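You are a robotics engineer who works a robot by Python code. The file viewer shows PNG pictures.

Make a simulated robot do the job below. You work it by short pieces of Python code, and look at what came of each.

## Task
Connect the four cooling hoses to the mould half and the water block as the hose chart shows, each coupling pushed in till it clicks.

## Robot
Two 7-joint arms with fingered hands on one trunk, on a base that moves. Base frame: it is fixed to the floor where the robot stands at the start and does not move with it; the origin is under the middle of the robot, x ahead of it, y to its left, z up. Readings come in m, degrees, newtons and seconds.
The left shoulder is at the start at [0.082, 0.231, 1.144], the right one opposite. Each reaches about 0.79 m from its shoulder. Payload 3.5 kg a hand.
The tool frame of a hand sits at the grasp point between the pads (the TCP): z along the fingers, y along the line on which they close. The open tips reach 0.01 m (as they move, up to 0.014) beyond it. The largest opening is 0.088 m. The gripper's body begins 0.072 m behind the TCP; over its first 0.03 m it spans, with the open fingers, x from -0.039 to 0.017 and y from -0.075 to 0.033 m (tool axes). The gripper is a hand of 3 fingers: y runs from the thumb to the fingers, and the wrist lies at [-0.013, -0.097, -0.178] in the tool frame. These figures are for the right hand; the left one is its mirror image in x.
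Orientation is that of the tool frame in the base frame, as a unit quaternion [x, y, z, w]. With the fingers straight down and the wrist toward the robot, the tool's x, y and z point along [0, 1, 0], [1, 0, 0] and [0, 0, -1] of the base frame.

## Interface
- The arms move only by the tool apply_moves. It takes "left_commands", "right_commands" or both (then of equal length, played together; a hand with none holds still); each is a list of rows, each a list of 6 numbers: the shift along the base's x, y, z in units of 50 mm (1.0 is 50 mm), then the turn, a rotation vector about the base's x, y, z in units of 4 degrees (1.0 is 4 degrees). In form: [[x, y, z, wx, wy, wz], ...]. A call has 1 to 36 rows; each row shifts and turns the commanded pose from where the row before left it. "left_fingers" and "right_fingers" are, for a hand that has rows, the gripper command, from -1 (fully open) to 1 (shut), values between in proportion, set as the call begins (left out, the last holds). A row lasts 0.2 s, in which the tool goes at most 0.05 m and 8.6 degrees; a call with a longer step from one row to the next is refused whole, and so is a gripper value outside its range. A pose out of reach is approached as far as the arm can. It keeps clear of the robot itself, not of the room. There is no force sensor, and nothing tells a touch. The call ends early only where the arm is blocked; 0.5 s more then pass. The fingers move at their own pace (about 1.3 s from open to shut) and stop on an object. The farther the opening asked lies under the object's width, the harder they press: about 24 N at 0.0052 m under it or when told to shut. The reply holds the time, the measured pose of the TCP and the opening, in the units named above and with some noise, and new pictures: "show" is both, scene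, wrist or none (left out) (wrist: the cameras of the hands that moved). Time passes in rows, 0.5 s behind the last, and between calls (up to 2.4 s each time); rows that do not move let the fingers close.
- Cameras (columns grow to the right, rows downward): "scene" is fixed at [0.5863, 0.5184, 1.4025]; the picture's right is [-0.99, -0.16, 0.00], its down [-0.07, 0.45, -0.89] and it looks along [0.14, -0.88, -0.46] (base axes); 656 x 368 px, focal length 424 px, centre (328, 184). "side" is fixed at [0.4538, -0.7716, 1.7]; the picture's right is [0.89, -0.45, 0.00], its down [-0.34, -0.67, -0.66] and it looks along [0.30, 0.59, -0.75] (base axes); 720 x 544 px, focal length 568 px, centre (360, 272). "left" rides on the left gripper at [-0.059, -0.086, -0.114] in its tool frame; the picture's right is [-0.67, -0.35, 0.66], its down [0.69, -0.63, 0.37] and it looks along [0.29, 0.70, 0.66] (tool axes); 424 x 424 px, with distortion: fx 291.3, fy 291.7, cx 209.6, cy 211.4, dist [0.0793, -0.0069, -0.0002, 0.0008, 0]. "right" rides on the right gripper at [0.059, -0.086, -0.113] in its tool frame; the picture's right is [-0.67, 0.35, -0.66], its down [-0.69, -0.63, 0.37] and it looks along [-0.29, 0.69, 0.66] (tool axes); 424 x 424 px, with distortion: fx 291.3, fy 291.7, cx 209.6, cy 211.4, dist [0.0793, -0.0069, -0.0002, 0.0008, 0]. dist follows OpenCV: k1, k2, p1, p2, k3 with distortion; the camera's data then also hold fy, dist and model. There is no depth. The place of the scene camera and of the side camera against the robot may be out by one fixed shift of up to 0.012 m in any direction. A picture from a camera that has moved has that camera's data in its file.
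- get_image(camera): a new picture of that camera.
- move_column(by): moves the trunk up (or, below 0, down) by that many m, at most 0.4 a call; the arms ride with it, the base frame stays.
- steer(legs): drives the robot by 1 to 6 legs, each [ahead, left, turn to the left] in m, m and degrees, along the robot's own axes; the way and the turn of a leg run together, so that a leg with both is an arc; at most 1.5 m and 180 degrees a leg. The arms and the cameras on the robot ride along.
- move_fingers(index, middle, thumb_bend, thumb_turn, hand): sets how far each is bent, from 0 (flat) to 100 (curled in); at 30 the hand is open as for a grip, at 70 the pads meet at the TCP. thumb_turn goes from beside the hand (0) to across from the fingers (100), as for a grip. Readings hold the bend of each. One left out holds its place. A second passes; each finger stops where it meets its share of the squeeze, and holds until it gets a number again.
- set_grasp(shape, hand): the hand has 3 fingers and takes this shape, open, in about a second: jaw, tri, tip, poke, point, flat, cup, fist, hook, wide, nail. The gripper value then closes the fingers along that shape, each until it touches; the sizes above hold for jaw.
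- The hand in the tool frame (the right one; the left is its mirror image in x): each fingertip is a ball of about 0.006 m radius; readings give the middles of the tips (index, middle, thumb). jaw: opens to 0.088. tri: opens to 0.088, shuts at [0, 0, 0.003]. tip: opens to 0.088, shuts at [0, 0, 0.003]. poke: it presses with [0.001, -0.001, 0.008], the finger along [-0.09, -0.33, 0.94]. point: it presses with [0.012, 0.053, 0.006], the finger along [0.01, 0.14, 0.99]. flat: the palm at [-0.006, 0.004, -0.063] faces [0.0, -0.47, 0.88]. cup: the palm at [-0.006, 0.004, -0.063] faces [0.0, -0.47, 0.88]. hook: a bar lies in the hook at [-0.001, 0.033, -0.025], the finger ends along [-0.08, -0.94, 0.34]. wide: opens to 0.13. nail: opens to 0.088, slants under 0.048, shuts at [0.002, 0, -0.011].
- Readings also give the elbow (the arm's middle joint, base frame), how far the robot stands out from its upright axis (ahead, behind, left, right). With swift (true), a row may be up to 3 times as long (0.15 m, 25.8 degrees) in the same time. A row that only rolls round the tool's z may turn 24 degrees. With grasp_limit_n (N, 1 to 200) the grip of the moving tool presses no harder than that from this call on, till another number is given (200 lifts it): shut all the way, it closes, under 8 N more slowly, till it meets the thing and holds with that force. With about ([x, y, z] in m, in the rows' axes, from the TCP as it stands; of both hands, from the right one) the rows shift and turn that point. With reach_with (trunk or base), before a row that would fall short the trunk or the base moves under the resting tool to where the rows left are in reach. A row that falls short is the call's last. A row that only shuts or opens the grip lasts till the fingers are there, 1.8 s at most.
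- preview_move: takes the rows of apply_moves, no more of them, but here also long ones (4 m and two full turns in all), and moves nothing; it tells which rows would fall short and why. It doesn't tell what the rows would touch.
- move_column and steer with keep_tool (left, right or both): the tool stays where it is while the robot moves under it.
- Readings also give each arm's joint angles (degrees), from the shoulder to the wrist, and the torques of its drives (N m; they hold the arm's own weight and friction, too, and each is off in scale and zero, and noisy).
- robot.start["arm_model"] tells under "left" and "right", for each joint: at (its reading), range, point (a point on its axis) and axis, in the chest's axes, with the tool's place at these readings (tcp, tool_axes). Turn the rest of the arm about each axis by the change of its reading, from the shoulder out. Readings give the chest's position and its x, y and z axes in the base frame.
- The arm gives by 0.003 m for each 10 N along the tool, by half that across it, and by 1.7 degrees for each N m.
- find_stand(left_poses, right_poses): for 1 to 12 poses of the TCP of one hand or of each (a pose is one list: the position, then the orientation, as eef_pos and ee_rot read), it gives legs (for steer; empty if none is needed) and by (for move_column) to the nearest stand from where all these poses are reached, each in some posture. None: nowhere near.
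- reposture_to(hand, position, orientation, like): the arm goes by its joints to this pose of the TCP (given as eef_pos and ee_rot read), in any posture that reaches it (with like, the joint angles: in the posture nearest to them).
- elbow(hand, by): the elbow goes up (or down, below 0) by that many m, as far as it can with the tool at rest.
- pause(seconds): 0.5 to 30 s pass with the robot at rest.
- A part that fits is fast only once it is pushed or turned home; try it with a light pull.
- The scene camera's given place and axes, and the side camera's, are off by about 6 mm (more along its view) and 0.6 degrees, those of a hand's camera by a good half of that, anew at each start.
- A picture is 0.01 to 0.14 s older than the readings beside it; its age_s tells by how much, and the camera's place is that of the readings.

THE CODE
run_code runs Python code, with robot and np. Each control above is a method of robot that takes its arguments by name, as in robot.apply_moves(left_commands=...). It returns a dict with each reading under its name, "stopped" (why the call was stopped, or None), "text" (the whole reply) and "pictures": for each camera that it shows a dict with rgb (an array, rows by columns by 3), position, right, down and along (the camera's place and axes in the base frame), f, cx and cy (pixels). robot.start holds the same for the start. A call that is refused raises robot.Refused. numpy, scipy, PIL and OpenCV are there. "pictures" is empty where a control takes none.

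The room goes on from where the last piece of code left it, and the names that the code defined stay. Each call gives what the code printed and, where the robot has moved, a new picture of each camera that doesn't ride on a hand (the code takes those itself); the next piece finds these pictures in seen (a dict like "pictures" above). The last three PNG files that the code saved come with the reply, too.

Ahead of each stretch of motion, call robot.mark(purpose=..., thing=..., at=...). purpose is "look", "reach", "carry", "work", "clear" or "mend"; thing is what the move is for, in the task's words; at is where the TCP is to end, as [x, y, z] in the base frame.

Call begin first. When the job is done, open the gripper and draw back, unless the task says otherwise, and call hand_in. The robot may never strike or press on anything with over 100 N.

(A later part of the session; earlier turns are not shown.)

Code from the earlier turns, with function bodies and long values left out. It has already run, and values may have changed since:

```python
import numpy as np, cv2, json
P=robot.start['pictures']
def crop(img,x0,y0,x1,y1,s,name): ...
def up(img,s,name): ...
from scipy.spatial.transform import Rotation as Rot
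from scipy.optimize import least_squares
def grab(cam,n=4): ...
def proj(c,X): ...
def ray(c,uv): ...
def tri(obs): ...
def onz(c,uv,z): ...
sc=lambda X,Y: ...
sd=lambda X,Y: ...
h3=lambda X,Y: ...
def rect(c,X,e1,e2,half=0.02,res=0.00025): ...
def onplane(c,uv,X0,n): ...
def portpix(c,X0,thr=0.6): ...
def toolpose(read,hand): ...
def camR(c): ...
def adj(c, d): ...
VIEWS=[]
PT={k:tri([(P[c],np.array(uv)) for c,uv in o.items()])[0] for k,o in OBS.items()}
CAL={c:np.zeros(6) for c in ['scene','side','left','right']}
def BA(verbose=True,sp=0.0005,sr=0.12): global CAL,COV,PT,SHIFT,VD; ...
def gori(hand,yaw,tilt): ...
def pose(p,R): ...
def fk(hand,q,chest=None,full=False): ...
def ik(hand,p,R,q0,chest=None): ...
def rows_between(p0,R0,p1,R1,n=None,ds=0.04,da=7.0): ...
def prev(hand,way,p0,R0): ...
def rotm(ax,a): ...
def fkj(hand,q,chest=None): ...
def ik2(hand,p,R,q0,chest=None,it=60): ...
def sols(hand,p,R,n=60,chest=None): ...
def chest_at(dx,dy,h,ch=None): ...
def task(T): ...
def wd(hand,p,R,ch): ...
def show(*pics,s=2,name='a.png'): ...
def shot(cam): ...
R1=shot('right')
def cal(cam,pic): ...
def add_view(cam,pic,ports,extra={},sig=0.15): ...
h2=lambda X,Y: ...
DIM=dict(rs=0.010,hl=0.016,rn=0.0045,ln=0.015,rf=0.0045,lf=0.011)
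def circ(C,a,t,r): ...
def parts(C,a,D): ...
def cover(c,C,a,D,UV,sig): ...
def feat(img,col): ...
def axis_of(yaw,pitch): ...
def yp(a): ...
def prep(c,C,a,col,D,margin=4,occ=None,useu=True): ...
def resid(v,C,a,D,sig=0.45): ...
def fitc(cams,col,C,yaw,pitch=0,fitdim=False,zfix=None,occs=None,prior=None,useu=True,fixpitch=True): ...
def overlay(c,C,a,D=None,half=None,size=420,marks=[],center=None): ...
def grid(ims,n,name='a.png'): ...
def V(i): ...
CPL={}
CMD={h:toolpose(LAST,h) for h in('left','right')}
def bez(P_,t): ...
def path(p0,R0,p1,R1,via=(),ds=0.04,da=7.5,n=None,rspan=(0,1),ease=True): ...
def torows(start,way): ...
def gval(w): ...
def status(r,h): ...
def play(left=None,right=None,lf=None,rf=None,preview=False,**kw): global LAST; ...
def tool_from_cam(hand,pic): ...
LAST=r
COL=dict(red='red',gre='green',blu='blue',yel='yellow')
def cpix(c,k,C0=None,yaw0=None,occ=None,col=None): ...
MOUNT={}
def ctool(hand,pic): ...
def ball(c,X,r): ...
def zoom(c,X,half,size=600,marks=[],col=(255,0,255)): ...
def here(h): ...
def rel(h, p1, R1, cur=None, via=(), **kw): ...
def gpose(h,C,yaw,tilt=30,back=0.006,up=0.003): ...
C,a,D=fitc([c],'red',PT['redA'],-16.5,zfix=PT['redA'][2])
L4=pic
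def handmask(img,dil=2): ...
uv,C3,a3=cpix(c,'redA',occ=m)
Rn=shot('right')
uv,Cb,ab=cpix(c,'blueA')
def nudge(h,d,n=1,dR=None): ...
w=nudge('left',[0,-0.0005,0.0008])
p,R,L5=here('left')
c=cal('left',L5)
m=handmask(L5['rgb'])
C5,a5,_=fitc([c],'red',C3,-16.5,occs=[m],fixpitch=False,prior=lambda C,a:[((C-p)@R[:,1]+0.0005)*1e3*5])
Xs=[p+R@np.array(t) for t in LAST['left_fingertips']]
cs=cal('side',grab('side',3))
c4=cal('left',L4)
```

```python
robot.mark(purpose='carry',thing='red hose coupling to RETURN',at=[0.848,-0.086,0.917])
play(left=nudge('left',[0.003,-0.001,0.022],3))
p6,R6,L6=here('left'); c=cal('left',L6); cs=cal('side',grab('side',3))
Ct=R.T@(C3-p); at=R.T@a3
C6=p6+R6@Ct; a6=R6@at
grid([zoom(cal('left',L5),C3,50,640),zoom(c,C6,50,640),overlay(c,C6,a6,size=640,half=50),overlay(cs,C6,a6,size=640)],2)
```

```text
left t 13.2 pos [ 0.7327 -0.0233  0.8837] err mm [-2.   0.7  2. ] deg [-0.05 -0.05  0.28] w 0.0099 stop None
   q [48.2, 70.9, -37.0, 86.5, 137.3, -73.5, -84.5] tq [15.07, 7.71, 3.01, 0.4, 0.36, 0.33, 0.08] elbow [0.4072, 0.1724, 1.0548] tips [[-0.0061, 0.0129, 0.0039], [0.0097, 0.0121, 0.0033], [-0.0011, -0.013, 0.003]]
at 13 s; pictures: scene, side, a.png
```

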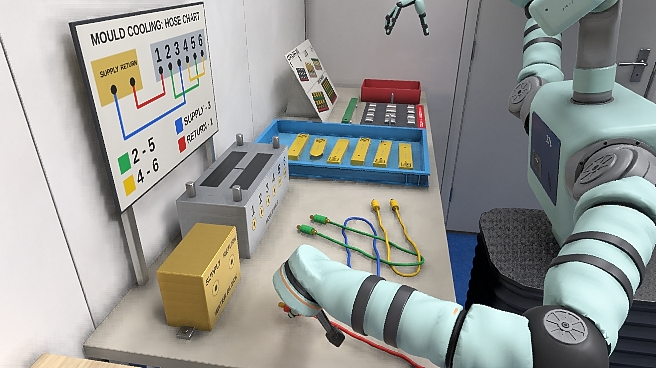

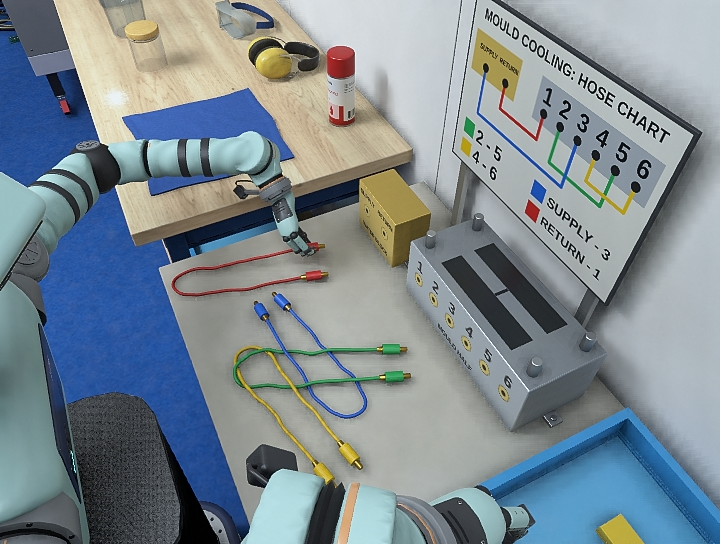

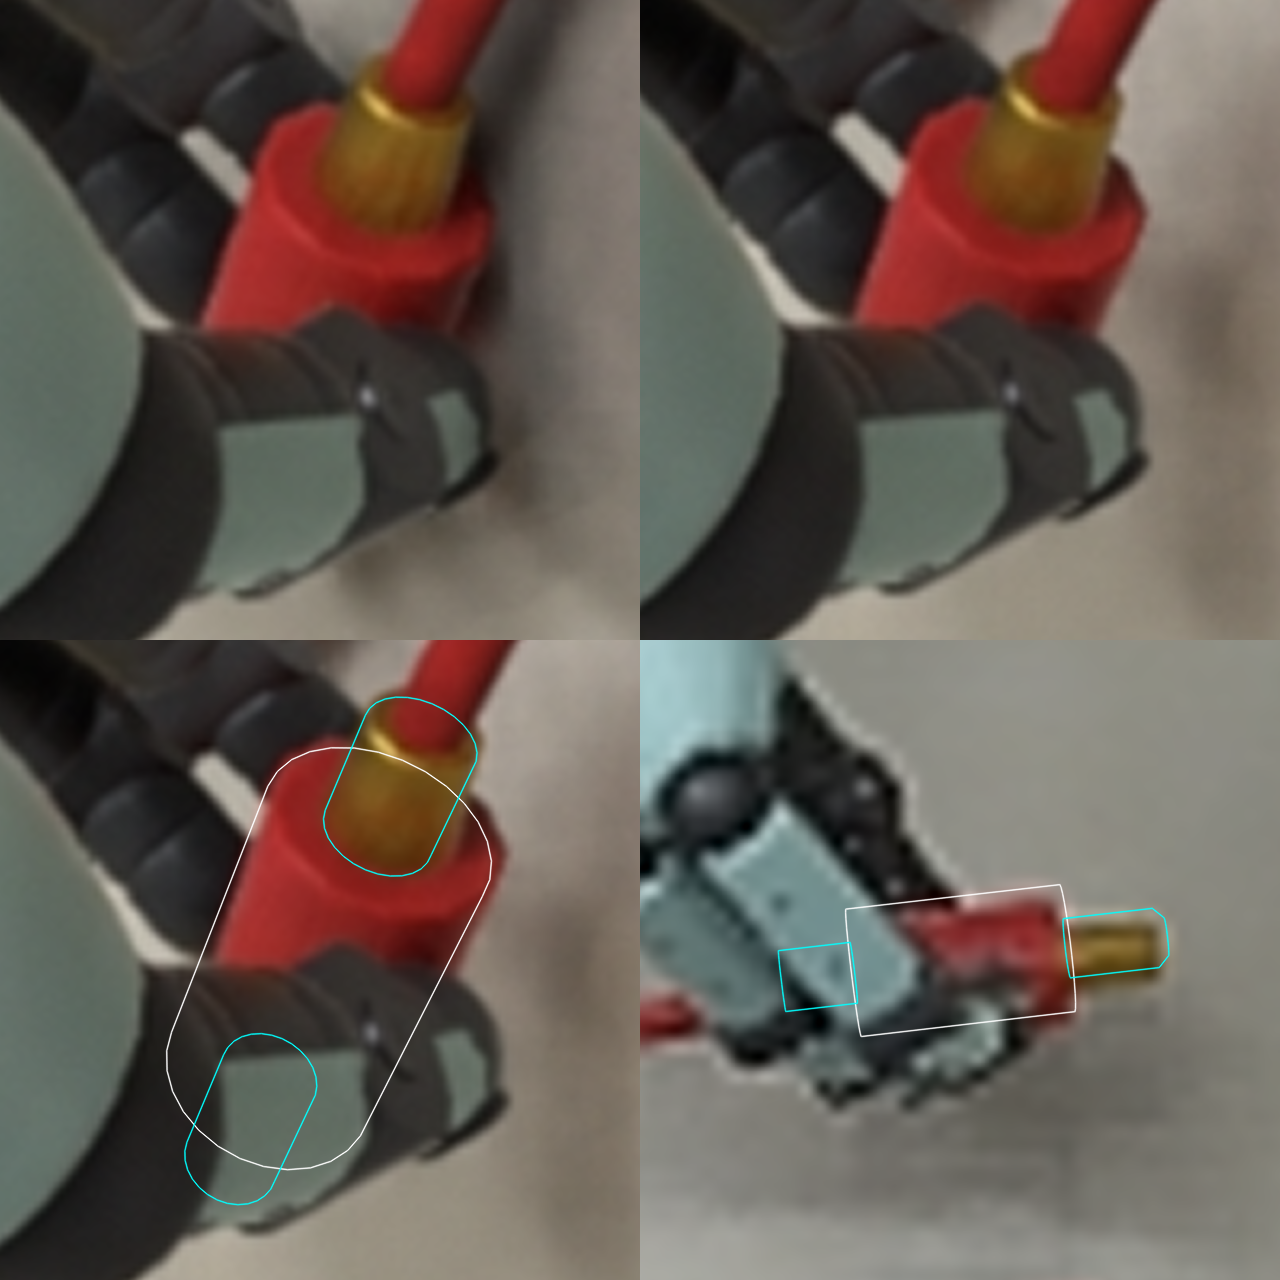

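```python
CH=(np.array(LAST['chest position']),np.array(LAST['chest axes']).T)
def vcam(h,p,R):
    pc,Rc=MOUNT[h]; c=dict(P[h]); c['position']=p+R@pc; c['right'],c['down'],c['along']=(R@Rc).T; return adj(c,CAL[h])
HM={}
m=np.zeros((424,424),np.uint8)
cv2.fillPoly(m,[np.array([[0,190],[45,163],[110,148],[135,155],[180,170],[235,225],[215,255],[215,295],[300,360],[300,400],[270,400],[180,350],[85,295],[0,405]],np.int32)],1)
HM['left']=m>0; HM['right']=m[:,::-1]>0
def clear(h,c,X):
    uv=proj(c,X)[0]; d=cv2.distanceTransform((~np.pad(HM[h],1,constant_values=True)).astype(np.uint8),cv2.DIST_L2,3)[1:-1,1:-1]
    if not(0<=uv[0]<423 and 0<=uv[1]<423) or (X-c['position'])@c['along']<0: return -1
    return d[int(uv[1]),int(uv[0])]
def segd(a,b,c,d):
    t=np.linspace(0,1,40)[:,None]; return np.linalg.norm((a+t*(b-a))[:,None]-(c+t*(d-c))[None],axis=2).min()
res=[]
for yaw in(-25,-35,-45,-55,-65):
  for tl in(20,30):
    for x in(0.70,0.74,0.78):
      for y in(-0.36,-0.40):
        for z in(0.96,1.0,1.04):
            p_=np.array([x,y,z]); R_=gori('right',yaw,tl); c=vcam('right',p_,R_)
            cl=[clear('right',c,PT[k]) for k in 'R1']
            if min(cl)>22: res.append((round(np.linalg.norm(PT['R']-c['position']),3),yaw,tl,x,y,z,np.round(cl),c['position'].round(2)))
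res.sort(key=lambda t:t[0])
for t in res[:25]: print(t)
```

```text
(np.float64(0.388), -35, 20, 0.78, -0.36, 0.96, array([25., 43.], dtype=float32), array([ 0.65, -0.38,  1.05]))
(np.float64(0.399), -25, 30, 0.78, -0.36, 0.96, array([58., 23.], dtype=float32), array([ 0.64, -0.39,  1.03]))
(np.float64(0.403), -35, 20, 0.78, -0.36, 1.0, array([39., 56.], dtype=float32), array([ 0.65, -0.38,  1.09]))
(np.float64(0.408), -35, 30, 0.74, -0.36, 0.96, array([40., 27.], dtype=float32), array([ 0.6 , -0.37,  1.03]))
(np.float64(0.412), -25, 30, 0.78, -0.36, 1.0, array([65., 44.], dtype=float32), array([ 0.64, -0.39,  1.07]))
(np.float64(0.414), -35, 30, 0.78, -0.36, 1.04, array([29., 87.], dtype=float32), array([ 0.64, -0.37,  1.11]))
(np.float64(0.417), -25, 20, 0.78, -0.36, 1.0, array([77., 31.], dtype=float32), array([ 0.66, -0.4 ,  1.09]))
(np.float64(0.421), -35, 30, 0.74, -0.36, 1.0, array([48., 43.], dtype=float32), array([ 0.6 , -0.37,  1.07]))
(np.float64(0.422), -35, 20, 0.78, -0.36, 1.04, array([53., 69.], dtype=float32), array([ 0.65, -0.38,  1.13]))
(np.float64(0.424), -45, 20, 0.7, -0.36, 0.96, array([27., 33.], dtype=float32), array([ 0.57, -0.35,  1.05]))
(np.float64(0.426), -35, 20, 0.74, -0.36, 1.0, array([62., 31.], dtype=float32), array([ 0.61, -0.38,  1.09]))
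(np.float64(0.429), -25, 30, 0.78, -0.36, 1.04, array([70., 64.], dtype=float32), array([ 0.64, -0.39,  1.11]))
(np.float64(0.43), -45, 20, 0.74, -0.36, 1.04, array([35., 70.], dtype=float32), array([ 0.61, -0.35,  1.13]))
(np.float64(0.431), -25, 30, 0.78, -0.4, 0.96, array([35., 49.], dtype=float32), array([ 0.64, -0.43,  1.03]))
(np.float64(0.432), -45, 30, 0.7, -0.36, 1.0, array([25., 49.], dtype=float32), array([ 0.56, -0.35,  1.07]))
(np.float64(0.434), -25, 20, 0.78, -0.4, 0.96, array([45., 42.], dtype=float32), array([ 0.66, -0.44,  1.05]))
(np.float64(0.435), -25, 20, 0.78, -0.36, 1.04, array([88., 46.], dtype=float32), array([ 0.66, -0.4 ,  1.13]))
(np.float64(0.437), -35, 30, 0.74, -0.36, 1.04, array([54., 63.], dtype=float32), array([ 0.6 , -0.37,  1.11]))
(np.float64(0.438), -45, 20, 0.7, -0.36, 1.0, array([41., 37.], dtype=float32), array([ 0.57, -0.35,  1.09]))
(np.float64(0.441), -35, 20, 0.74, -0.4, 0.96, array([24., 49.], dtype=float32), array([ 0.61, -0.42,  1.05]))
(np.float64(0.443), -25, 30, 0.78, -0.4, 1.0, array([43., 59.], dtype=float32), array([ 0.64, -0.43,  1.07]))
(np.float64(0.444), -35, 20, 0.74, -0.36, 1.04, array([73., 45.], dtype=float32), array([ 0.61, -0.38,  1.13]))
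(np.float64(0.448), -25, 20, 0.78, -0.4, 1.0, array([57., 47.], dtype=float32), array([ 0.66, -0.44,  1.09]))
(np.float64(0.448), -35, 30, 0.7, -0.36, 1.0, array([70., 24.], dtype=float32), array([ 0.56, -0.37,  1.07]))
(np.float64(0.448), -45, 30, 0.7, -0.36, 1.04, array([32., 66.], dtype=float32), array([ 0.56, -0.35,  1.11]))
at 13 s; pictures: none, as the robot has not moved
```

```python
ph=np.array([0.75,-0.37,1.0]); Rh=gori('right',-30,30); c=vcam('right',ph,Rh); print([clear('right',c,PT[k]) for k in 'SR1'])
q0=np.array(LAST['right_joint angles']); sidep=cal('side',P['side'])['position']
S=[q for q in sols('right',ph,Rh,80,CH) if q[5]<0 and q[0]>70]
for q in sorted(S,key=lambda q:q[2])[::2]:
    p_,R_,pts,_=fkj('right',q,CH); chain=list(pts[1:])+[p_]
    d=[min(segd(sidep,PT[k]-[.01,0,0],a_,b_) for a_,b_ in zip(chain[:-1],chain[1:])) for k in 'R1']
    print(q.round(0),pts[3].round(2),np.round(d,3))
qh,ok=ik2('right',ph,Rh,[95,45,-85,95,80,-45,20],CH); print(qh.round(0),ok)
for t in np.linspace(0,1,9):
    p_,R_,pts,_=fkj('right',q0+(qh-q0)*t,CH); print(p_.round(3),'elbow',pts[3].round(2),'wrist',pts[6].round(2))
```

```text
[np.float32(15.28), np.float32(57.30005), np.float32(41.079014)]
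[ 124.   50. -111.  106.   74.  -43.   44.] [ 0.51 -0.64  1.28] [0.107 0.072]
[100.  52. -79. 106.  77. -66.  36.] [ 0.53 -0.68  1.18] [0.107 0.072]
[ 87.  48. -62. 106.  76. -79.  33.] [ 0.53 -0.68  1.13] [0.107 0.072]
[ 73.  37. -42. 105.  74. -97.  27.] [ 0.53 -0.66  1.05] [0.107 0.072]
[105.  53. -86. 106.  76. -61.  38.] True
[ 0.57  -0.694  1.257] elbow [ 0.22 -0.78  1.32] wrist [ 0.51 -0.71  1.39]
[ 0.598 -0.726  1.219] elbow [ 0.24 -0.81  1.28] wrist [ 0.53 -0.75  1.35]
[ 0.634 -0.731  1.173] elbow [ 0.27 -0.83  1.24] wrist [ 0.56 -0.76  1.3 ]
[ 0.673 -0.708  1.127] elbow [ 0.31 -0.84  1.21] wrist [ 0.61 -0.74  1.26]
[ 0.71  -0.66   1.087] elbow [ 0.36 -0.83  1.19] wrist [ 0.64 -0.7   1.22]
[ 0.739 -0.595  1.056] elbow [ 0.41 -0.81  1.18] wrist [ 0.67 -0.63  1.19]
[ 0.756 -0.519  1.033] elbow [ 0.46 -0.78  1.18] wrist [ 0.69 -0.55  1.16]
[ 0.759 -0.442  1.015] elbow [ 0.5  -0.73  1.19] wrist [ 0.69 -0.47  1.14]
[ 0.75 -0.37  1.  ] elbow [ 0.53 -0.68  1.21] wrist [ 0.67 -0.4   1.12]
at 13 s; pictures: none, as the robot has not moved
```

```python
robot.mark(purpose='reach',thing='green hose coupling',at=[float(v) for v in ph])
r=robot.reposture_to(hand='right',position=[float(v) for v in ph],orientation=[float(v) for v in Rot.from_matrix(Rh).as_quat()],like=[float(v) for v in qh]); LAST=r
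CMD['right']=(ph.copy(),Rh.copy()); status(r,'right'); status(r,'left')
R2=shot('right'); show(R2,shot('left'))
```

```text
right t 16.3 pos [ 0.7499 -0.3687  1.    ] err mm [-0.1  1.3  0. ] deg [-0.27 -0.04  0.06] w 0.0878 stop None
   q [105.3, 53.2, -84.5, 107.3, 76.7, -63.2, 38.5] tq [15.4, 3.57, 5.43, -0.73, -0.24, -0.02, -0.05] elbow [0.5249, -0.6782, 1.2063] tips [[0.0049, 0.0497, 0.0026], [-0.0091, 0.0499, 0.0035], [0.0001, -0.0499, 0.0016]]
left t 16.3 pos [ 0.7326 -0.0231  0.8836] err mm [-2.1  0.9  1.9] deg [-0.14 -0.14  0.14] w 0.0099 stop None
   q [48.1, 71.3, -36.8, 87.2, 137.4, -73.3, -84.3] tq [14.12, 8.65, 3.09, 0.48, 0.29, 0.27, 0.1] elbow [0.4086, 0.1734, 1.0549] tips [[-0.0061, 0.0129, 0.0039], [0.0097, 0.0121, 0.0033], [-0.0011, -0.013, 0.003]]
at 16 s; pictures: scene, side, a.png
```

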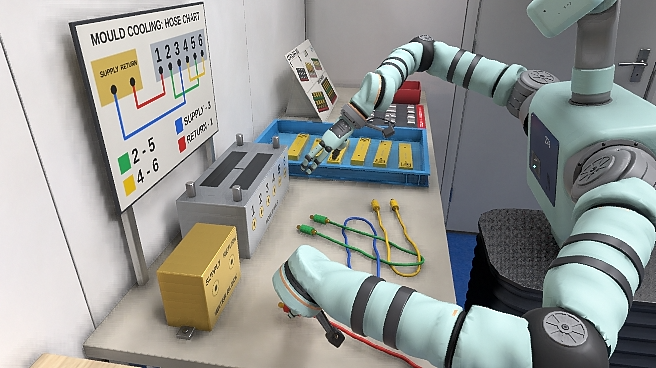

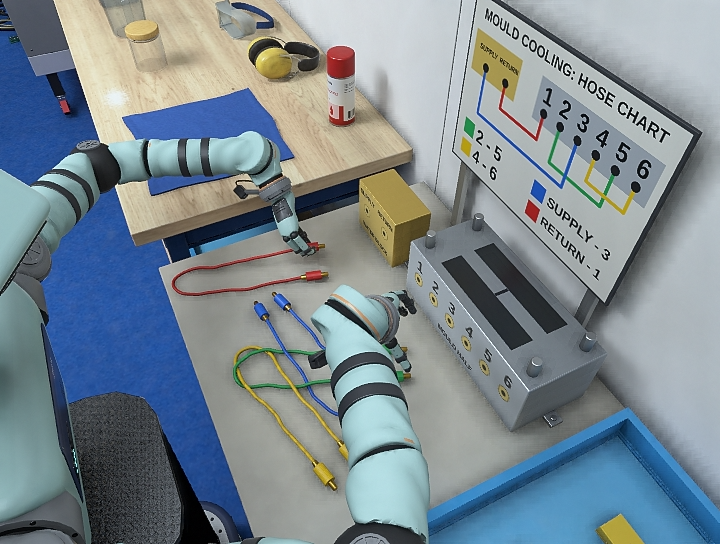

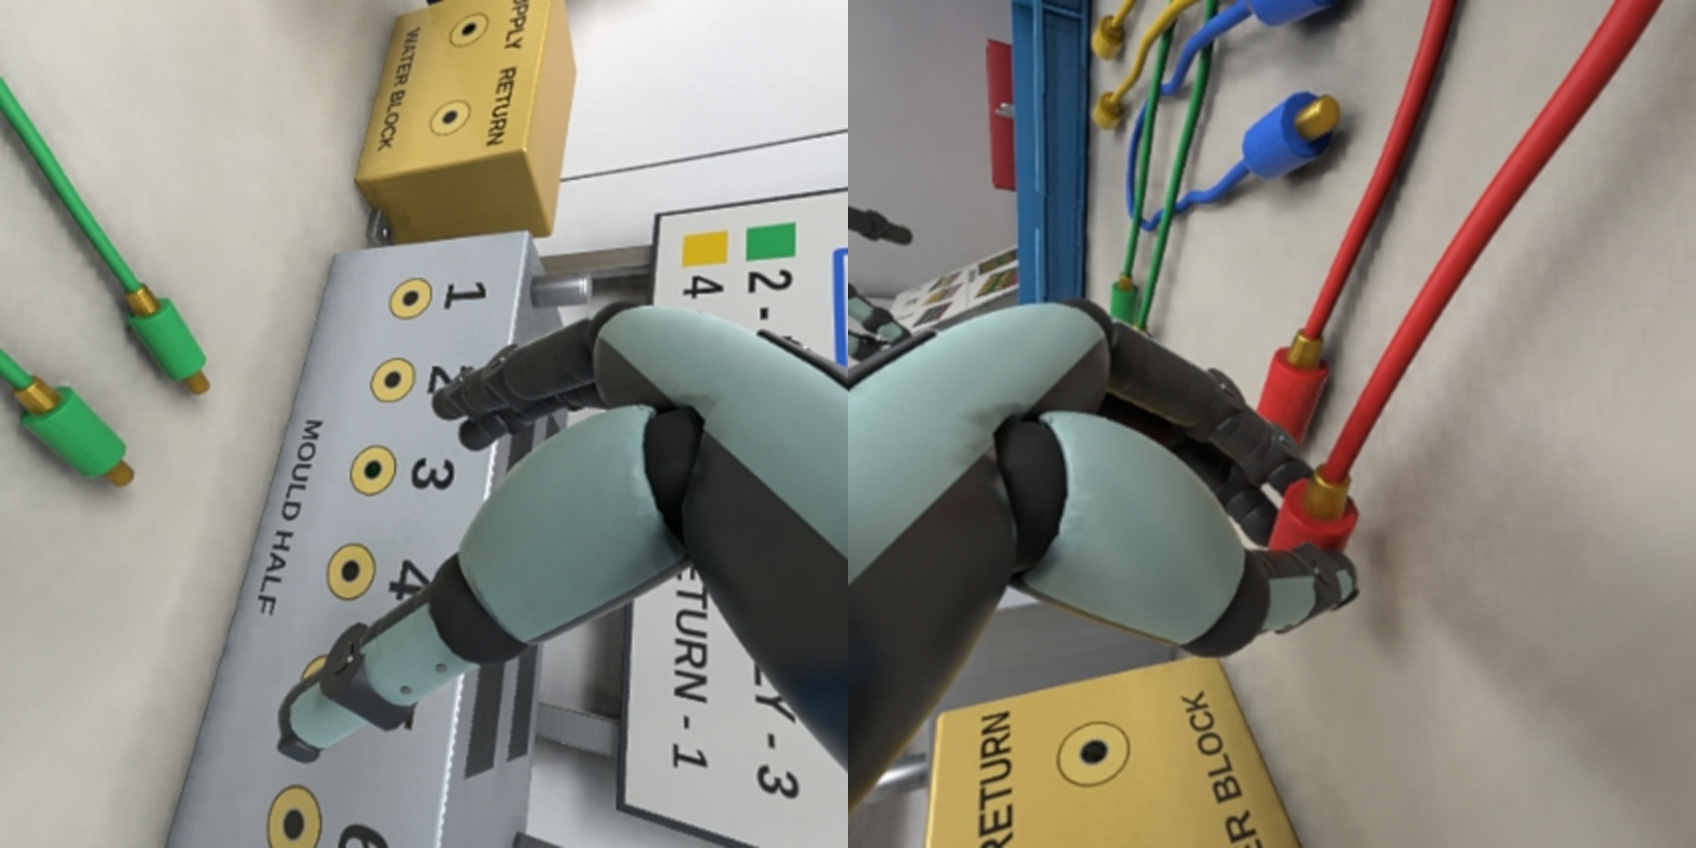

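```python
p7,R7,L7=here('left')
a1=add_view('right',R2,'SR12346')
c=cal('right',R2)
for k in('greenA','greenB'): VIEWS[-1]['obs'][k]=(cpix(c,k)[0],0.4)
for pic in(L4,L7):
    add_view('left',pic,'R'); VIEWS[-1]['obs']['blueA']=(cpix(cal('left',pic),'blueA')[0],0.5)
BA(1,sp=0.0008,sr=0.12)
REF={'red':(190,40,42),'green':(40,150,75),'blue':(50,100,215),'yellow':(205,170,40)}
def feat(img,col):
    I=img.astype(np.float32); F=np.stack([I[...,0]-I[...,1],I[...,1]-I[...,2]],-1); bg=np.array([5,9.])*(I.mean(2,keepdims=True)/170)
    ch=lambda c:np.array([c[0]-c[1],c[1]-c[2]],float); br=ch((160,122,42))
    def norm(x,floor):
        mx=cv2.dilate(cv2.GaussianBlur(x,(0,0),0.7),np.ones((5,5),np.uint8)); return np.clip((x/np.maximum(mx,floor)-0.06)/0.88,0,1)
    if col=='yellow':
        u=norm(((F-bg)@br/(br@br)).astype(np.float32),0.55); return u,u
    W=(F-bg)@np.linalg.inv(np.stack([ch(REF[col]),br],1)).T
    s=norm(W[...,0].astype(np.float32),0.5); b=norm(W[...,1].astype(np.float32),0.55)
    return s,np.clip(s+b,0,1)
c=cal('left',L7); s_,u_=feat(L7['rgb'],'red'); m0=proj(c,p7+R7@Ct)[0]; print(m0)
cs=cal('side',grab('side',4)); s2,u2=feat(cs['rgb'],'red')
def g(c,x): o=dict(c); o['rgb']=np.repeat((x*255).astype(np.uint8)[...,None],3,2); return o
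X=p7+R7@Ct
grid([zoom(c,X,50,420),zoom(g(c,s_),X,50,420),zoom(g(c,u_),X,50,420),zoom(cs,X,25,420),zoom(g(cs,s2),X,25,420),zoom(g(cs,u2),X,25,420)],3)
```

```text
right S [234.   14.1] off mm [ 0.  -2.2  1.7]
right R [224.4  58.2] off mm [ 0.  -1.9  1.8]
right 1 [204.8 148.6] off mm [ 0.  -1.2  2.2]
right 2 [195.8 189.4] off mm [ 0.  -1.   2.3]
right 3 [185.9 234.4] off mm [ 0.  -0.9  2.4]
right 4 [174.8 285. ] off mm [ 0.  -0.7  2.5]
right 6 [146.2 415.1] off mm [ 0.  -2.9  3.3]
left R [ 94.  382.5] off mm [0.  0.3 0.5]
left R [122.6 375.5] off mm [0.  0.2 0.3]
0 scene rms 0.21 worst wbTR 0.54 
1 side rms 0.37 worst mBL 1.17 
2 left rms 0.27 worst wbTR 0.67 [ 0.02 -0.37  0.46  0.01 -0.01  0.02]
3 right rms 0.41 worst wbBL 1.35 [ 0.47  0.18 -0.55 -0.02  0.02  0.02]
4 left rms 0.27 worst mTL 1.08 [ 0.35 -0.02 -0.34 -0.    0.08 -0.06]
5 right rms 0.46 worst mTR 1.23 [-0.33  0.41 -0.3  -0.05 -0.11 -0.12]
6 left rms 0.09 worst greenB 0.2 [-0.28  0.77 -0.13 -0.07 -0.05 -0.02]
7 left rms 0.07 worst blueB 0.12 [-0.24  0.03  0.95  0.01 -0.02  0.04]
8 right rms 0.46 worst greenB 1.36 [-0.37 -0.38  0.87  0.15  0.06  0.08]
9 left rms 0.02 worst blueA 0.05 [ 0.01 -0.12 -0.13  0.01 -0.   -0.  ]
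10 left rms 0.08 worst blueA 0.15 [-0.12 -0.21 -0.53  0.01 -0.02 -0.02]
scene [-8.2 -2.   1.9] [ 0.17  0.12 -0.27] +- [2.2 2.1 2.3]
side [2.5 1.7 4. ] [ 0.09  0.54 -0.47] +- [2.7 2.5 2.4]
left [-3.   0.1  4.2] [-0.18 -0.23 -0.32] +- [1.6 0.9 1.5]
right [-2.5  2.2 -1.3] [ 0.39 -0.19 -0.11] +- [1.7 1.2 1.6]
S [ 0.8701 -0.0125  0.9163] [0.9 0.9 1.8]
R [ 0.8695 -0.0866  0.9163] [0.9 0.9 1.8]
1 [ 0.8684 -0.2194  0.9161] [0.8 0.9 1.8]
2 [ 0.8679 -0.2713  0.916 ] [0.9 0.9 1.8]
3 [ 0.8674 -0.3233  0.916 ] [0.9 0.9 1.8]
4 [ 0.8669 -0.3752  0.9161] [0.9 0.9 1.8]
5 [ 0.8665 -0.4272  0.9161] [1.  1.  1.8]
6 [ 0.866  -0.4792  0.9161] [1.1 1.  1.8]
[228.3396668  274.20510718]
at 16 s; pictures: a.png
```

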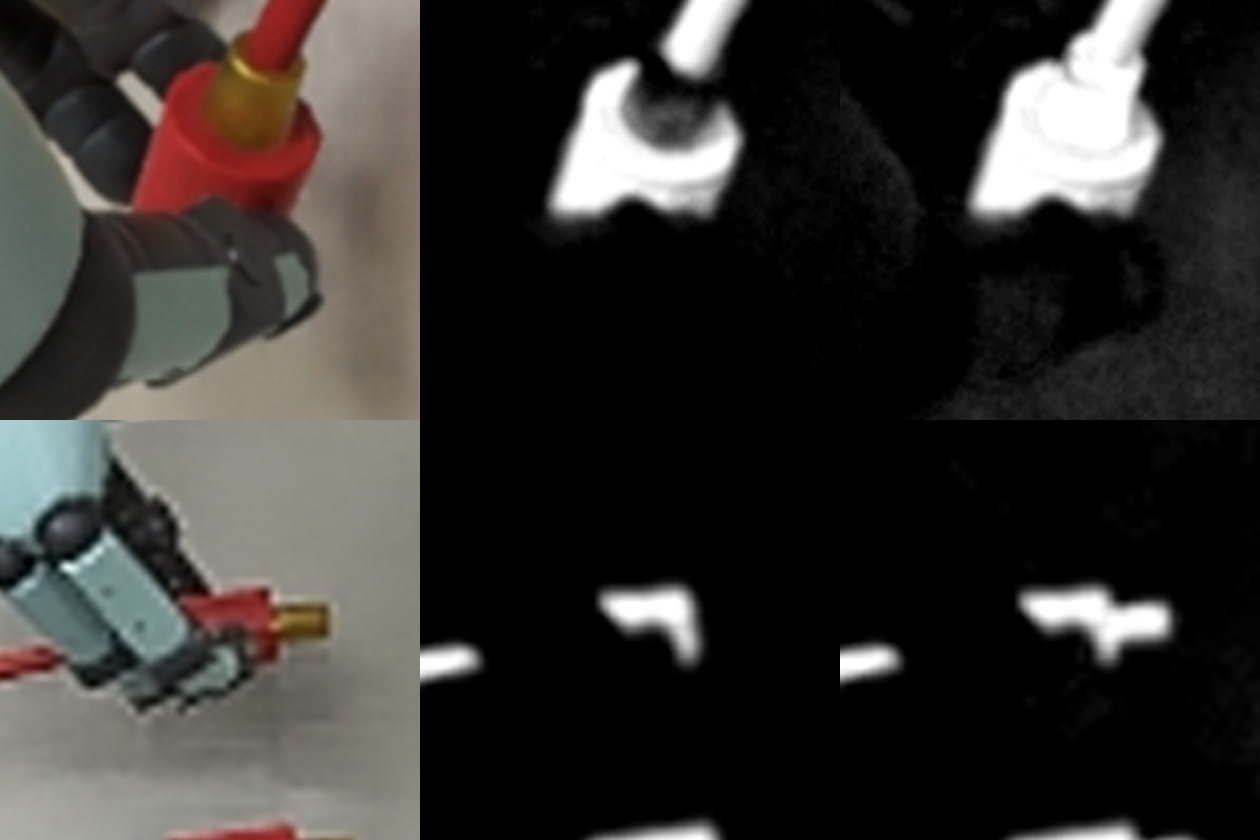

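```python
del VIEWS[8]['obs']['6']
for k in CPL: CPL[k]=(PT[k].copy(),CPL[k][1])
vis={0:list(CPL),1:list(CPL),2:['redA','redB','blueA'],3:['redB','greenA','greenB','yelA','yelB'],4:['greenA','greenB'],6:['redB','greenA','greenB'],7:['redA','redB','blueA'],8:['greenA','greenB'],9:['blueA'],10:['blueA']}
for i,ks in vis.items():
    for k in ks: VIEWS[i]['obs'][k]=(cpix(V(i),k)[0],0.25 if i<6 else 0.4)
del VIEWS[7]['obs']['blueB']
BA(2,sp=0.0008,sr=0.12)
for k in CPL: CPL[k]=(PT[k].copy(),CPL[k][1])
ims=[]
for k,vs in[('redA',[7]),('redB',[7,6]),('greenA',[8,6,4]),('greenB',[8,6,4]),('blueA',[7,9,10])]:
    cs_=[V(i) for i in vs]
    DIM0=dict(DIM)
    C_,a_,D=fitc(cs_,COL[k[:3]],PT[k],CPL[k][1],fitdim=True,zfix=PT[k][2]); print(k,((C_-PT[k])*1e3).round(1),np.round(yp(a_),1),{k:round(float(v)*1e3,1) for k,v in D.items()})
    ims+=[overlay(c_,C_,a_,D,size=330) for c_ in cs_]
grid(ims,4)
```

```text
0 scene rms 1.35 worst blueB 6.11 
1 side rms 0.39 worst mBL 1.19 
2 left rms 0.69 worst blueA 2.79 [-0.05 -0.1   1.36  0.05 -0.02  0.12]
3 right rms 0.41 worst wbBL 1.5 [ 0.26  0.02 -0.1   0.02  0.04  0.  ]
4 left rms 0.31 worst mTL 1.16 [ 0.4  -0.2  -0.41 -0.03  0.04 -0.03]
5 right rms 0.45 worst mTR 1.17 [-0.05  0.31 -0.15 -0.05 -0.03 -0.09]
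6 left rms 0.1 worst redB 0.3 [-0.09  0.56 -0.33 -0.14 -0.08 -0.08]
7 left rms 1.52 worst blueA 4.05 [-0.37 -0.69 -1.03  0.11  0.05 -0.02]
8 right rms 0.05 worst greenB 0.11 [-0.42 -0.23  0.13  0.05 -0.04  0.05]
9 left rms 0.19 worst blueA 0.37 [ 0.87 -0.32 -0.65 -0.    0.02  0.17]
10 left rms 0.3 worst blueA 0.59 [-1.21  0.73  2.33 -0.03 -0.03 -0.31]
scene [ -5.7 -12.4  -2.8] [-0.37 -0.06 -0.92] +- [2.6 2.8 2.6]
side [ 5.4 -2.1  1.7] [-0.14  0.39 -0.42] +- [2.8 2.7 2.5]
left [-4.  -0.5  4.5] [-0.26 -0.05 -0.45] +- [1.7 1.  1.5]
right [-2.1  1.  -3. ] [ 0.2  -0.19 -0.2 ] +- [1.7 1.2 1.6]
S [ 0.8699 -0.0128  0.9157] [1.  0.9 1.9]
R [ 0.8693 -0.0868  0.9157] [0.9 0.9 1.9]
1 [ 0.8687 -0.2196  0.9153] [0.9 0.9 1.9]
2 [ 0.8684 -0.2716  0.9153] [0.9 0.9 1.9]
3 [ 0.8681 -0.3236  0.9153] [0.9 0.9 1.9]
4 [ 0.8678 -0.3756  0.9153] [1.  1.  1.9]
5 [ 0.8675 -0.4277  0.9153] [1.  1.  1.9]
6 [ 0.8672 -0.4797  0.9153] [1.1 1.1 1.9]
redA [ 0.7344 -0.0224  0.8605] [0.9 0.9 1.9]
redB [ 0.7178 -0.08    0.8609] [0.8 0.8 1.9]
blueA [ 0.6405 -0.1115  0.8569] [0.9 1.  1.9]
blueB [ 0.5973 -0.1173  0.8589] [1.  1.1 2.1]
greenA [ 0.7702 -0.2987  0.8608] [0.9 0.8 1.9]
greenB [ 0.7479 -0.3498  0.8607] [0.9 0.9 1.9]
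yelA [ 0.6193 -0.4378  0.8606] [1. 1. 2.]
yelB [ 0.5712 -0.4489  0.8604] [1. 1. 2.]
wbTR [ 0.871  -0.1227  0.9699] [1.2 1.  2. ]
wbTL [0.8711 0.0218 0.9702] [1.3 1.2 2.1]
wbBR [ 0.8712 -0.1227  0.8526] [1.4 1.2 2.5]
wbBL [0.8713 0.0223 0.8526] [1.4 1.3 2.6]
mTL [ 0.8699 -0.1822  0.9793] [1.1 1.  2. ]
mBL [ 0.87   -0.1823  0.8533] [1.3 1.2 2.5]
mBR [ 0.8688 -0.5192  0.8521] [1.5 1.2 2.5]
mTR [ 0.869  -0.5194  0.9787] [1.4 1.2 2.2]
redA [-0.6  0.6  0. ] [-16.2   0. ] {'rs': 9.2, 'hl': 14.9, 'rn': 4.0, 'ln': 14.6, 'rf': 4.9, 'lf': 8.1}
redB [-0.3  0.3 -0. ] [-16.2  -0. ] {'rs': 9.1, 'hl': 14.7, 'rn': 3.9, 'ln': 14.4, 'rf': 4.8, 'lf': 8.6}
greenA [ 0.1 -0.   0. ] [-25.3  -0.1] {'rs': 8.8, 'hl': 14.7, 'rn': 3.7, 'ln': 13.3, 'rf': 4.9, 'lf': 6.0}
greenB [ 0.  -0.1  0. ] [-21.5  -0.1] {'rs': 8.9, 'hl': 14.6, 'rn': 3.7, 'ln': 13.6, 'rf': 4.9, 'lf': 8.8}
blueA [-1.7  5.1  0.1] [143.1   0.2] {'rs': 6.6, 'hl': 11.2, 'rn': 3.4, 'ln': -14.2, 'rf': -0.0, 'lf': 20169.5}
at 16 s; pictures: a.png
```

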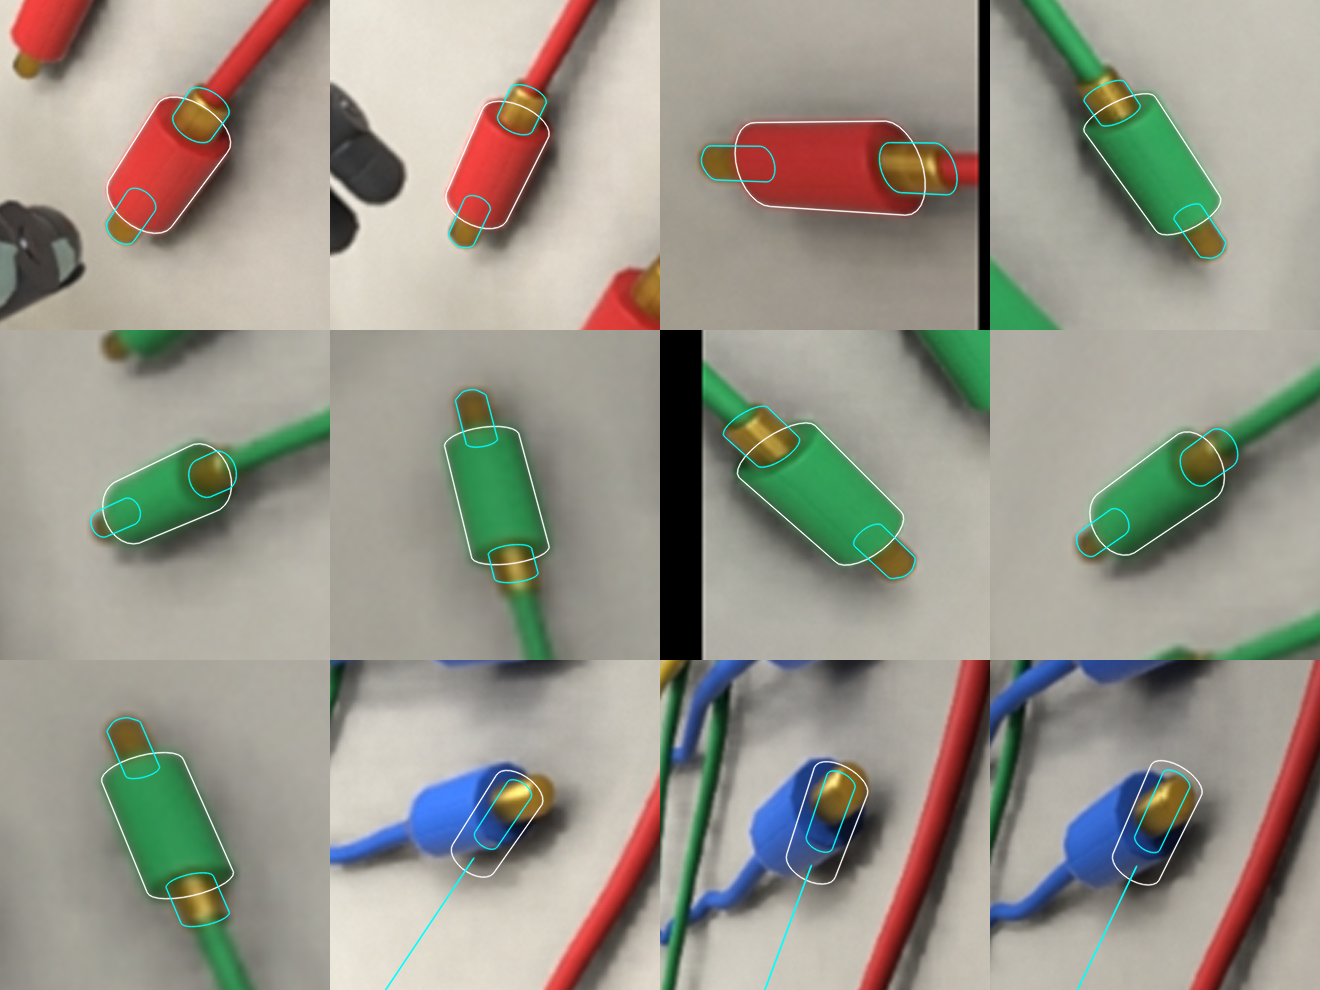

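```python
def feat(img,col):
    I=img.astype(np.float32); F=np.stack([I[...,0]-I[...,1],I[...,1]-I[...,2]],-1); bg=np.array([5,9.])*(I.mean(2,keepdims=True)/170)
    ch=lambda c:np.array([c[0]-c[1],c[1]-c[2]],float); br=ch((160,122,42))
    def norm(x,floor):
        x=x.astype(np.float32); mx=cv2.dilate(cv2.GaussianBlur(x,(0,0),0.7),np.ones((5,5),np.uint8)); return np.clip((x/np.maximum(mx,floor)-0.06)/0.88,0,1)
    if col=='yellow':
        u=norm((F-bg)@br/(br@br),0.55); return u,u
    if col=='blue':
        bl=ch(REF[col]); s=norm((F-bg)@bl/(bl@bl),0.45); b=norm((F-bg)@br/(br@br),0.55)
        near=(cv2.dilate(s,np.ones((3,3),np.uint8))>0.4)&(cv2.dilate(b,np.ones((3,3),np.uint8))>0.4)
        return s,np.where(near,1,np.clip(s+b,0,1))
    W=(F-bg)@np.linalg.inv(np.stack([ch(REF[col]),br],1)).T
    s=norm(W[...,0],0.5); b=norm(W[...,1],0.55)
    return s,np.clip(s+b,0,1)
DIM.update(rs=0.009,hl=0.015,rn=0.004,ln=0.014,rf=0.0047,lf=0.0095)
PT['blueA']=np.array([0.638,-0.114,0.8607]); PT['blueB']=np.array([0.595,-0.119,0.862])
for i in vis:
    for k in('blueA','blueB'):
        if k in VIEWS[i]['obs']: VIEWS[i]['obs'][k]=(VIEWS[i]['obs'][k][0],5.0)
BA(0,sp=0.0008,sr=0.12)
CPL['blueA']=(np.array([0.638,-0.114,0.8607]),104); CPL['blueB']=(np.array([0.595,-0.119,0.862]),94)
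ims=[]
for i,ks in vis.items():
    for k in ks:
        uv,C_,a_=cpix(V(i),k); VIEWS[i]['obs'][k]=(uv,0.25 if i<6 else 0.4)
        if 'blue' in k: ims.append(overlay(V(i),C_,a_,size=300))
BA(2,sp=0.0008,sr=0.12); grid(ims,4)
for k in CPL: CPL[k]=(PT[k].copy(),CPL[k][1])
```

```text
0 scene rms 0.23 worst wbTR 0.58 
1 side rms 0.38 worst mBL 1.19 
2 left rms 0.27 worst wbTR 0.67 [-0.02 -0.14  0.31 -0.01 -0.01  0.02]
3 right rms 0.39 worst wbBL 1.28 [ 0.19  0.06 -0.13  0.04  0.04  0.02]
4 left rms 0.26 worst mTL 1.07 [ 0.27 -0.15 -0.23 -0.    0.04 -0.04]
5 right rms 0.43 worst mTR 1.15 [-0.11  0.25 -0.18 -0.03 -0.05 -0.08]
6 left rms 0.05 worst greenA 0.14 [-0.4   0.73  0.02 -0.11 -0.08  0.01]
7 left rms 0.07 worst redA 0.15 [-0.36  0.12  1.01  0.04 -0.   -0.  ]
8 right rms 0.03 worst greenA 0.09 [-0.26 -0.26  0.2   0.02 -0.03  0.02]
9 left rms 0.04 worst blueA 0.07 [ 0.23 -0.26 -0.27  0.02  0.02 -0.01]
10 left rms 0.07 worst blueA 0.12 [ 0.01 -0.28 -0.58  0.02 -0.   -0.04]
scene [-6.5 -0.6  1.4] [ 0.23  0.   -0.27] +- [2.2 2.2 2.2]
side [1.9 0.5 2.7] [ 0.01  0.58 -0.57] +- [2.7 2.5 2.3]
left [-2.9 -0.3  4. ] [-0.23 -0.19 -0.42] +- [1.6 0.9 1.4]
right [-1.9  0.5 -3.1] [ 0.17 -0.19 -0.23] +- [1.6 1.1 1.5]
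S [ 0.8702 -0.0124  0.9157] [0.9 0.9 1.8]
R [ 0.8697 -0.0865  0.9157] [0.9 0.8 1.8]
1 [ 0.8687 -0.2195  0.9157] [0.8 0.8 1.8]
2 [ 0.8683 -0.2715  0.9157] [0.8 0.8 1.8]
3 [ 0.868  -0.3235  0.9157] [0.9 0.9 1.8]
4 [ 0.8676 -0.3755  0.9157] [0.9 0.9 1.8]
5 [ 0.8673 -0.4275  0.9157] [1.  0.9 1.8]
6 [ 0.8669 -0.4795  0.9158] [1.1 1.  1.8]
redA [ 0.7352 -0.0221  0.8602] [0.8 0.8 1.8]
redB [ 0.7186 -0.0797  0.8604] [0.8 0.7 1.8]
blueA [ 0.6387 -0.1139  0.8606] [0.8 0.7 1.8]
blueB [ 0.5957 -0.1191  0.8613] [0.8 0.9 1.9]
greenA [ 0.7705 -0.2985  0.8608] [0.8 0.8 1.8]
greenB [ 0.7482 -0.3496  0.8607] [0.9 0.8 1.8]
yelA [ 0.6197 -0.4377  0.8603] [1.  0.9 1.9]
yelB [ 0.5717 -0.4488  0.86  ] [1.  0.9 1.9]
wbTR [ 0.8711 -0.1224  0.9698] [1.2 1.  1.9]
wbTL [0.8713 0.0224 0.9697] [1.2 1.1 2. ]
wbBR [ 0.8713 -0.1224  0.853 ] [1.3 1.2 2.4]
wbBL [0.8717 0.0227 0.853 ] [1.4 1.2 2.4]
mTL [ 0.8698 -0.182   0.9794] [1.1 1.  1.9]
mBL [ 0.8701 -0.1822  0.8539] [1.3 1.1 2.4]
mBR [ 0.8686 -0.5188  0.8527] [1.5 1.2 2.4]
mTR [ 0.8686 -0.5192  0.9793] [1.4 1.1 2.1]
at 16 s; pictures: a.png
```

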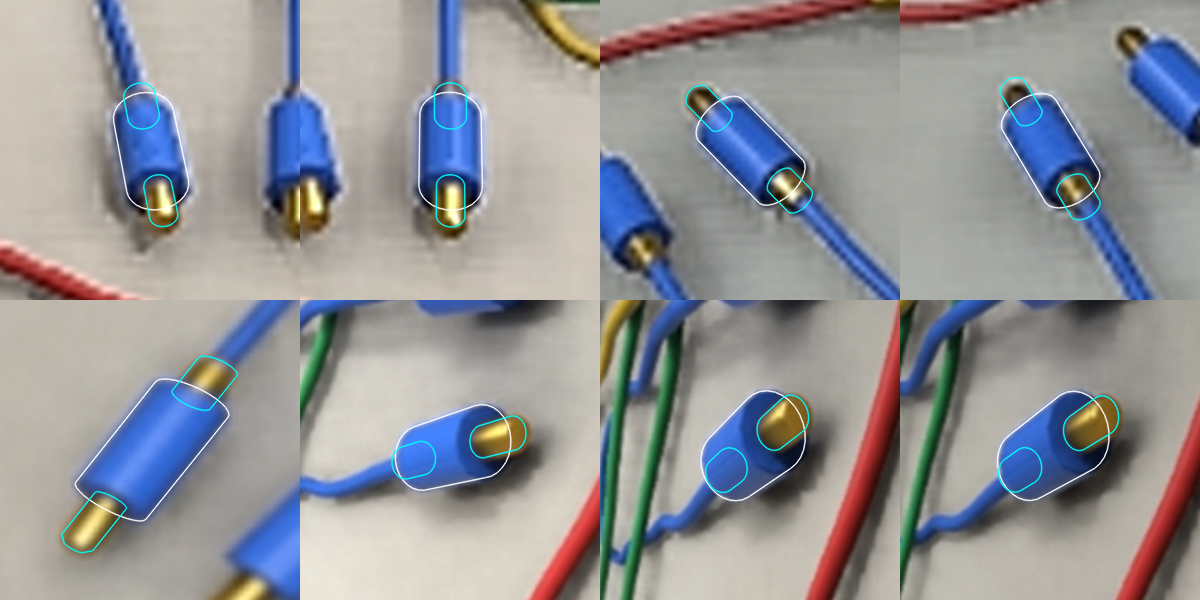

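```python
DIM.update(ln=0.0148)
def parts(C,a,D):
    e=D['hl']+D['ln']
    return dict(s=[circ(C,a,-D['hl'],D['rs']),circ(C,a,D['hl'],D['rs'])],
                n=[circ(C,a,D['hl'],D['rn']),circ(C,a,e-0.0028,D['rn']),circ(C,a,e-0.001,D['rn']*0.75),circ(C,a,e,D['rn']*0.35)],
                f=[circ(C,a,-D['hl'],D['rf']+0.0003),circ(C,a,-D['hl']-D['lf'],D['rf']-0.0004)])
def thumbmask(h,img,col):
    # the thumb covers the picture below a line that is found from the colour edge
    s,u=feat(img,col); m=np.zeros(img.shape[:2],bool); m[THV[h]:]=True; return m
THV={'left':269,'right':269}
def extmask(img):
    I=img.astype(float); R_,G_,B_=I[...,0],I[...,1],I[...,2]
    m=((I.max(2)<80)&(I.max(2)-I.min(2)<25))|((G_-R_>8)&(B_-R_>6)&(np.abs(G_-B_)<18)&(G_-R_<0.3*G_))
    return cv2.dilate(m.astype(np.uint8),np.ones((3,3),np.uint8))>0
def fit_held(views,col,C,a,tool=None,prior=None,verbose=True):
    # views: (cam,mask,use_brass,sigma of the picture's shift in px,weight)
    x=np.r_[C*1e3,yp(a),np.zeros(2*len(views))]; x00=x.copy()
    def cams(x): return [dict(v[0],cx=v[0]['cx']+x[5+2*i],cy=v[0]['cy']+x[6+2*i]) for i,v in enumerate(views)]
    for sig in(0.9,0.5,0.5):
        C,a=x[:3]/1e3,axis_of(*x[3:5]); W=[prep(c,C,a,col,DIM,occ=v[1],useu=v[2],margin=3) for c,v in zip(cams(x),views)]
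        def f(x):
            C,a=x[:3]/1e3,axis_of(*x[3:5]); r=[]
            for i,(c,w,v) in enumerate(zip(cams(x),W,views)):
                w['c']=c; r.append(resid(w,C,a,DIM,sig)*v[4]); r.append(x[5+2*i:7+2*i]/v[3]*0.3)
            r.append((x[:5]-x00[:5])/np.array([4,4,4,6,6])*0.3)
            if tool is not None:
                p,R=tool; r.append([((C-p)@R[:,1])*1e3/1.2*0.3,np.degrees(a@R[:,1])/3*0.3])
            if prior is not None: r.append(np.array(prior(C,a))*0.3)
            return np.concatenate(r)
        def jac(x):
            f0=f(x); return np.stack([(f(x+0.02*e)-f0)/0.02 for e in np.eye(len(x))],1)
        s=least_squares(f,x,jac,loss='soft_l1',f_scale=0.4,max_nfev=20); x=s.x
    if verbose: print('shifts px',x[5:].round(2),'sd',(0.3*np.sqrt(np.diag(np.linalg.inv(s.jac.T@s.jac)))[:5]).round(2))
    return x[:3]/1e3,axis_of(*x[3:5]),cams(x)
c=V(10); cs=cal('side',grab('side',4))
C7,a7,cc=fit_held([(c,thumbmask('left',c['rgb'],'red'),True,1.0,0.7),(cs,extmask(cs['rgb']),True,0.25,1)],'red',p7+R7@Ct,R7@at,tool=(p7,R7))
print(C7,yp(a7),'tool',(R7.T@(C7-p7)*1e3).round(1),(R7.T@a7).round(3))
grid([overlay(x,C7,a7,size=640) for x in cc],2)
```

```text
shifts px [ 0.46 -0.01  0.21  0.45] sd [0.45 0.53 0.56 0.66 0.56]
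[ 0.7372801  -0.02300632  0.8803221 ] (np.float64(-15.756971321217446), np.float64(0.5339371907652256)) tool [ 2.3 -1.   3.3] [ 0.871 -0.012  0.49 ]
at 16 s; pictures: a.png
```

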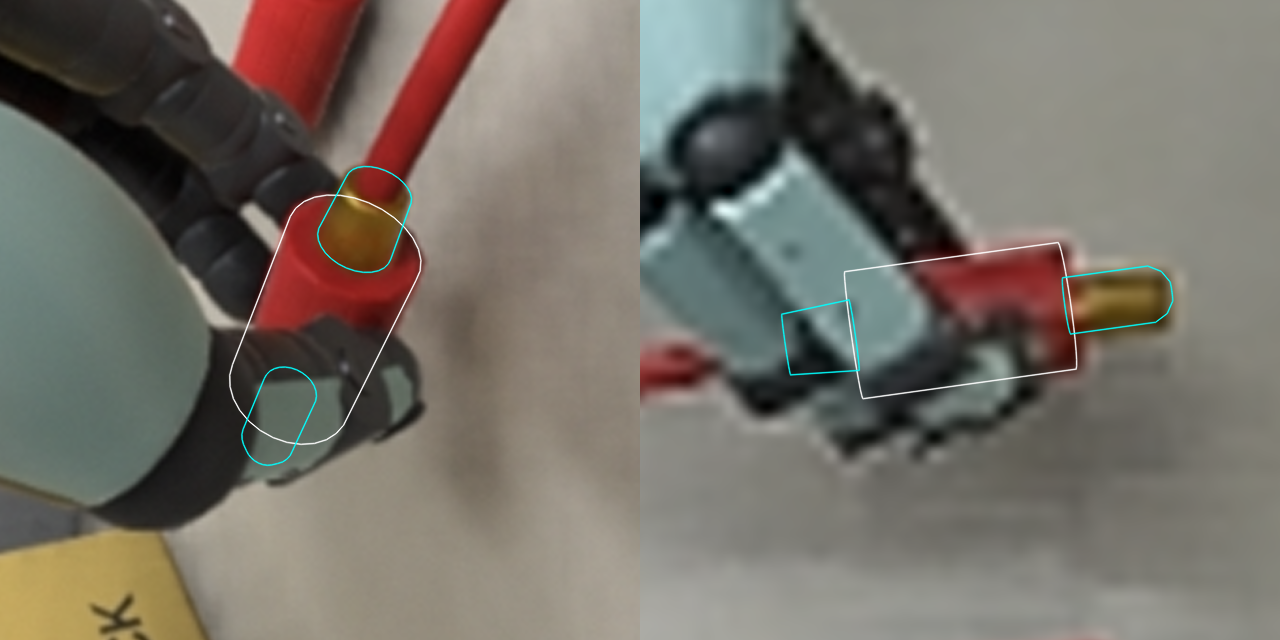

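```python
NRM=axis_of(-0.4,0); TIP=DIM['hl']+DIM['ln']
def align(a,b):
    v=np.cross(a,b); s=np.linalg.norm(v); return Rot.from_rotvec(v/max(s,1e-12)*np.arctan2(s,a@b)).as_matrix()
def target(h,port,gap,Ct,at,tilt=30):
    R=gori(h,-0.4,tilt); R=align(R@at,NRM)@R
    return PT[port]-NRM*(TIP+gap)-R@Ct,R
HELD=dict(Ct=R7.T@(C7-p7),at=R7.T@a7)
pt,Rt=target('left','R',0.012,**HELD); print(pt)
w=rel('left',pt,Rt,via=[p7+[0.02,-0.02,0.03],pt-[0.035,0,0]],ds=0.025); print(len(w))
robot.mark(purpose='carry',thing='red hose coupling to RETURN',at=[float(v) for v in pt])
play(left=w)
p,R,Lp=here('left'); print('to go',((pt-p)*1e3).round(1),np.degrees(Rot.from_matrix(Rt@R.T).as_rotvec()).round(2))
def locked(cam,pic,ports):
    # the calibrated camera, shifted so that the ports in sight lie where the picture shows them
    c=cal(cam,pic); d=np.array([portpix(c,PT[k])-proj(c,PT[k])[0] for k in ports]); print(cam,'port shifts',d.round(2).tolist())
    return dict(c,cx=c['cx']+d[:,0].mean(),cy=c['cy']+d[:,1].mean())
def ring(k,r=0.005): return circ(PT[k],NRM,0,r)
Ce,ae=p+R@HELD['Ct'],R@HELD['at']
cams=[cal('left',Lp),cal('right',grab('right',3)),cal('side',grab('side',4)),cal('scene',grab('scene',4))]
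grid([overlay(x,Ce,ae,size=640,marks=[ring('R'),ring('R',0.014)],center=Ce+0.015*ae) for x in cams],2); show(Lp,cams[1],name='b.png')
```

```text
[ 0.82419082 -0.08714525  0.91745543]
7
left t 18.9 pos [ 0.8236 -0.0843  0.9181] err mm [-1.9  3.9  1.1] deg [-0.23  0.17 -0.15] w 0.0104 stop None
   q [65.9, 59.5, -46.0, 76.5, 121.1, -65.9, -63.4] tq [18.73, 6.48, 3.1, 0.74, 0.11, 0.5, 0.17] elbow [0.4782, 0.1175, 1.0661] tips [[-0.0045, 0.012, 0.0023], [0.008, 0.0101, 0.002], [-0.0031, -0.0123, 0.0024]]
to go [ 1.  -1.2 -0.5] [ 0.05 -0.34  0.17]
at 19 s; pictures: scene, side, a.png, b.png
```

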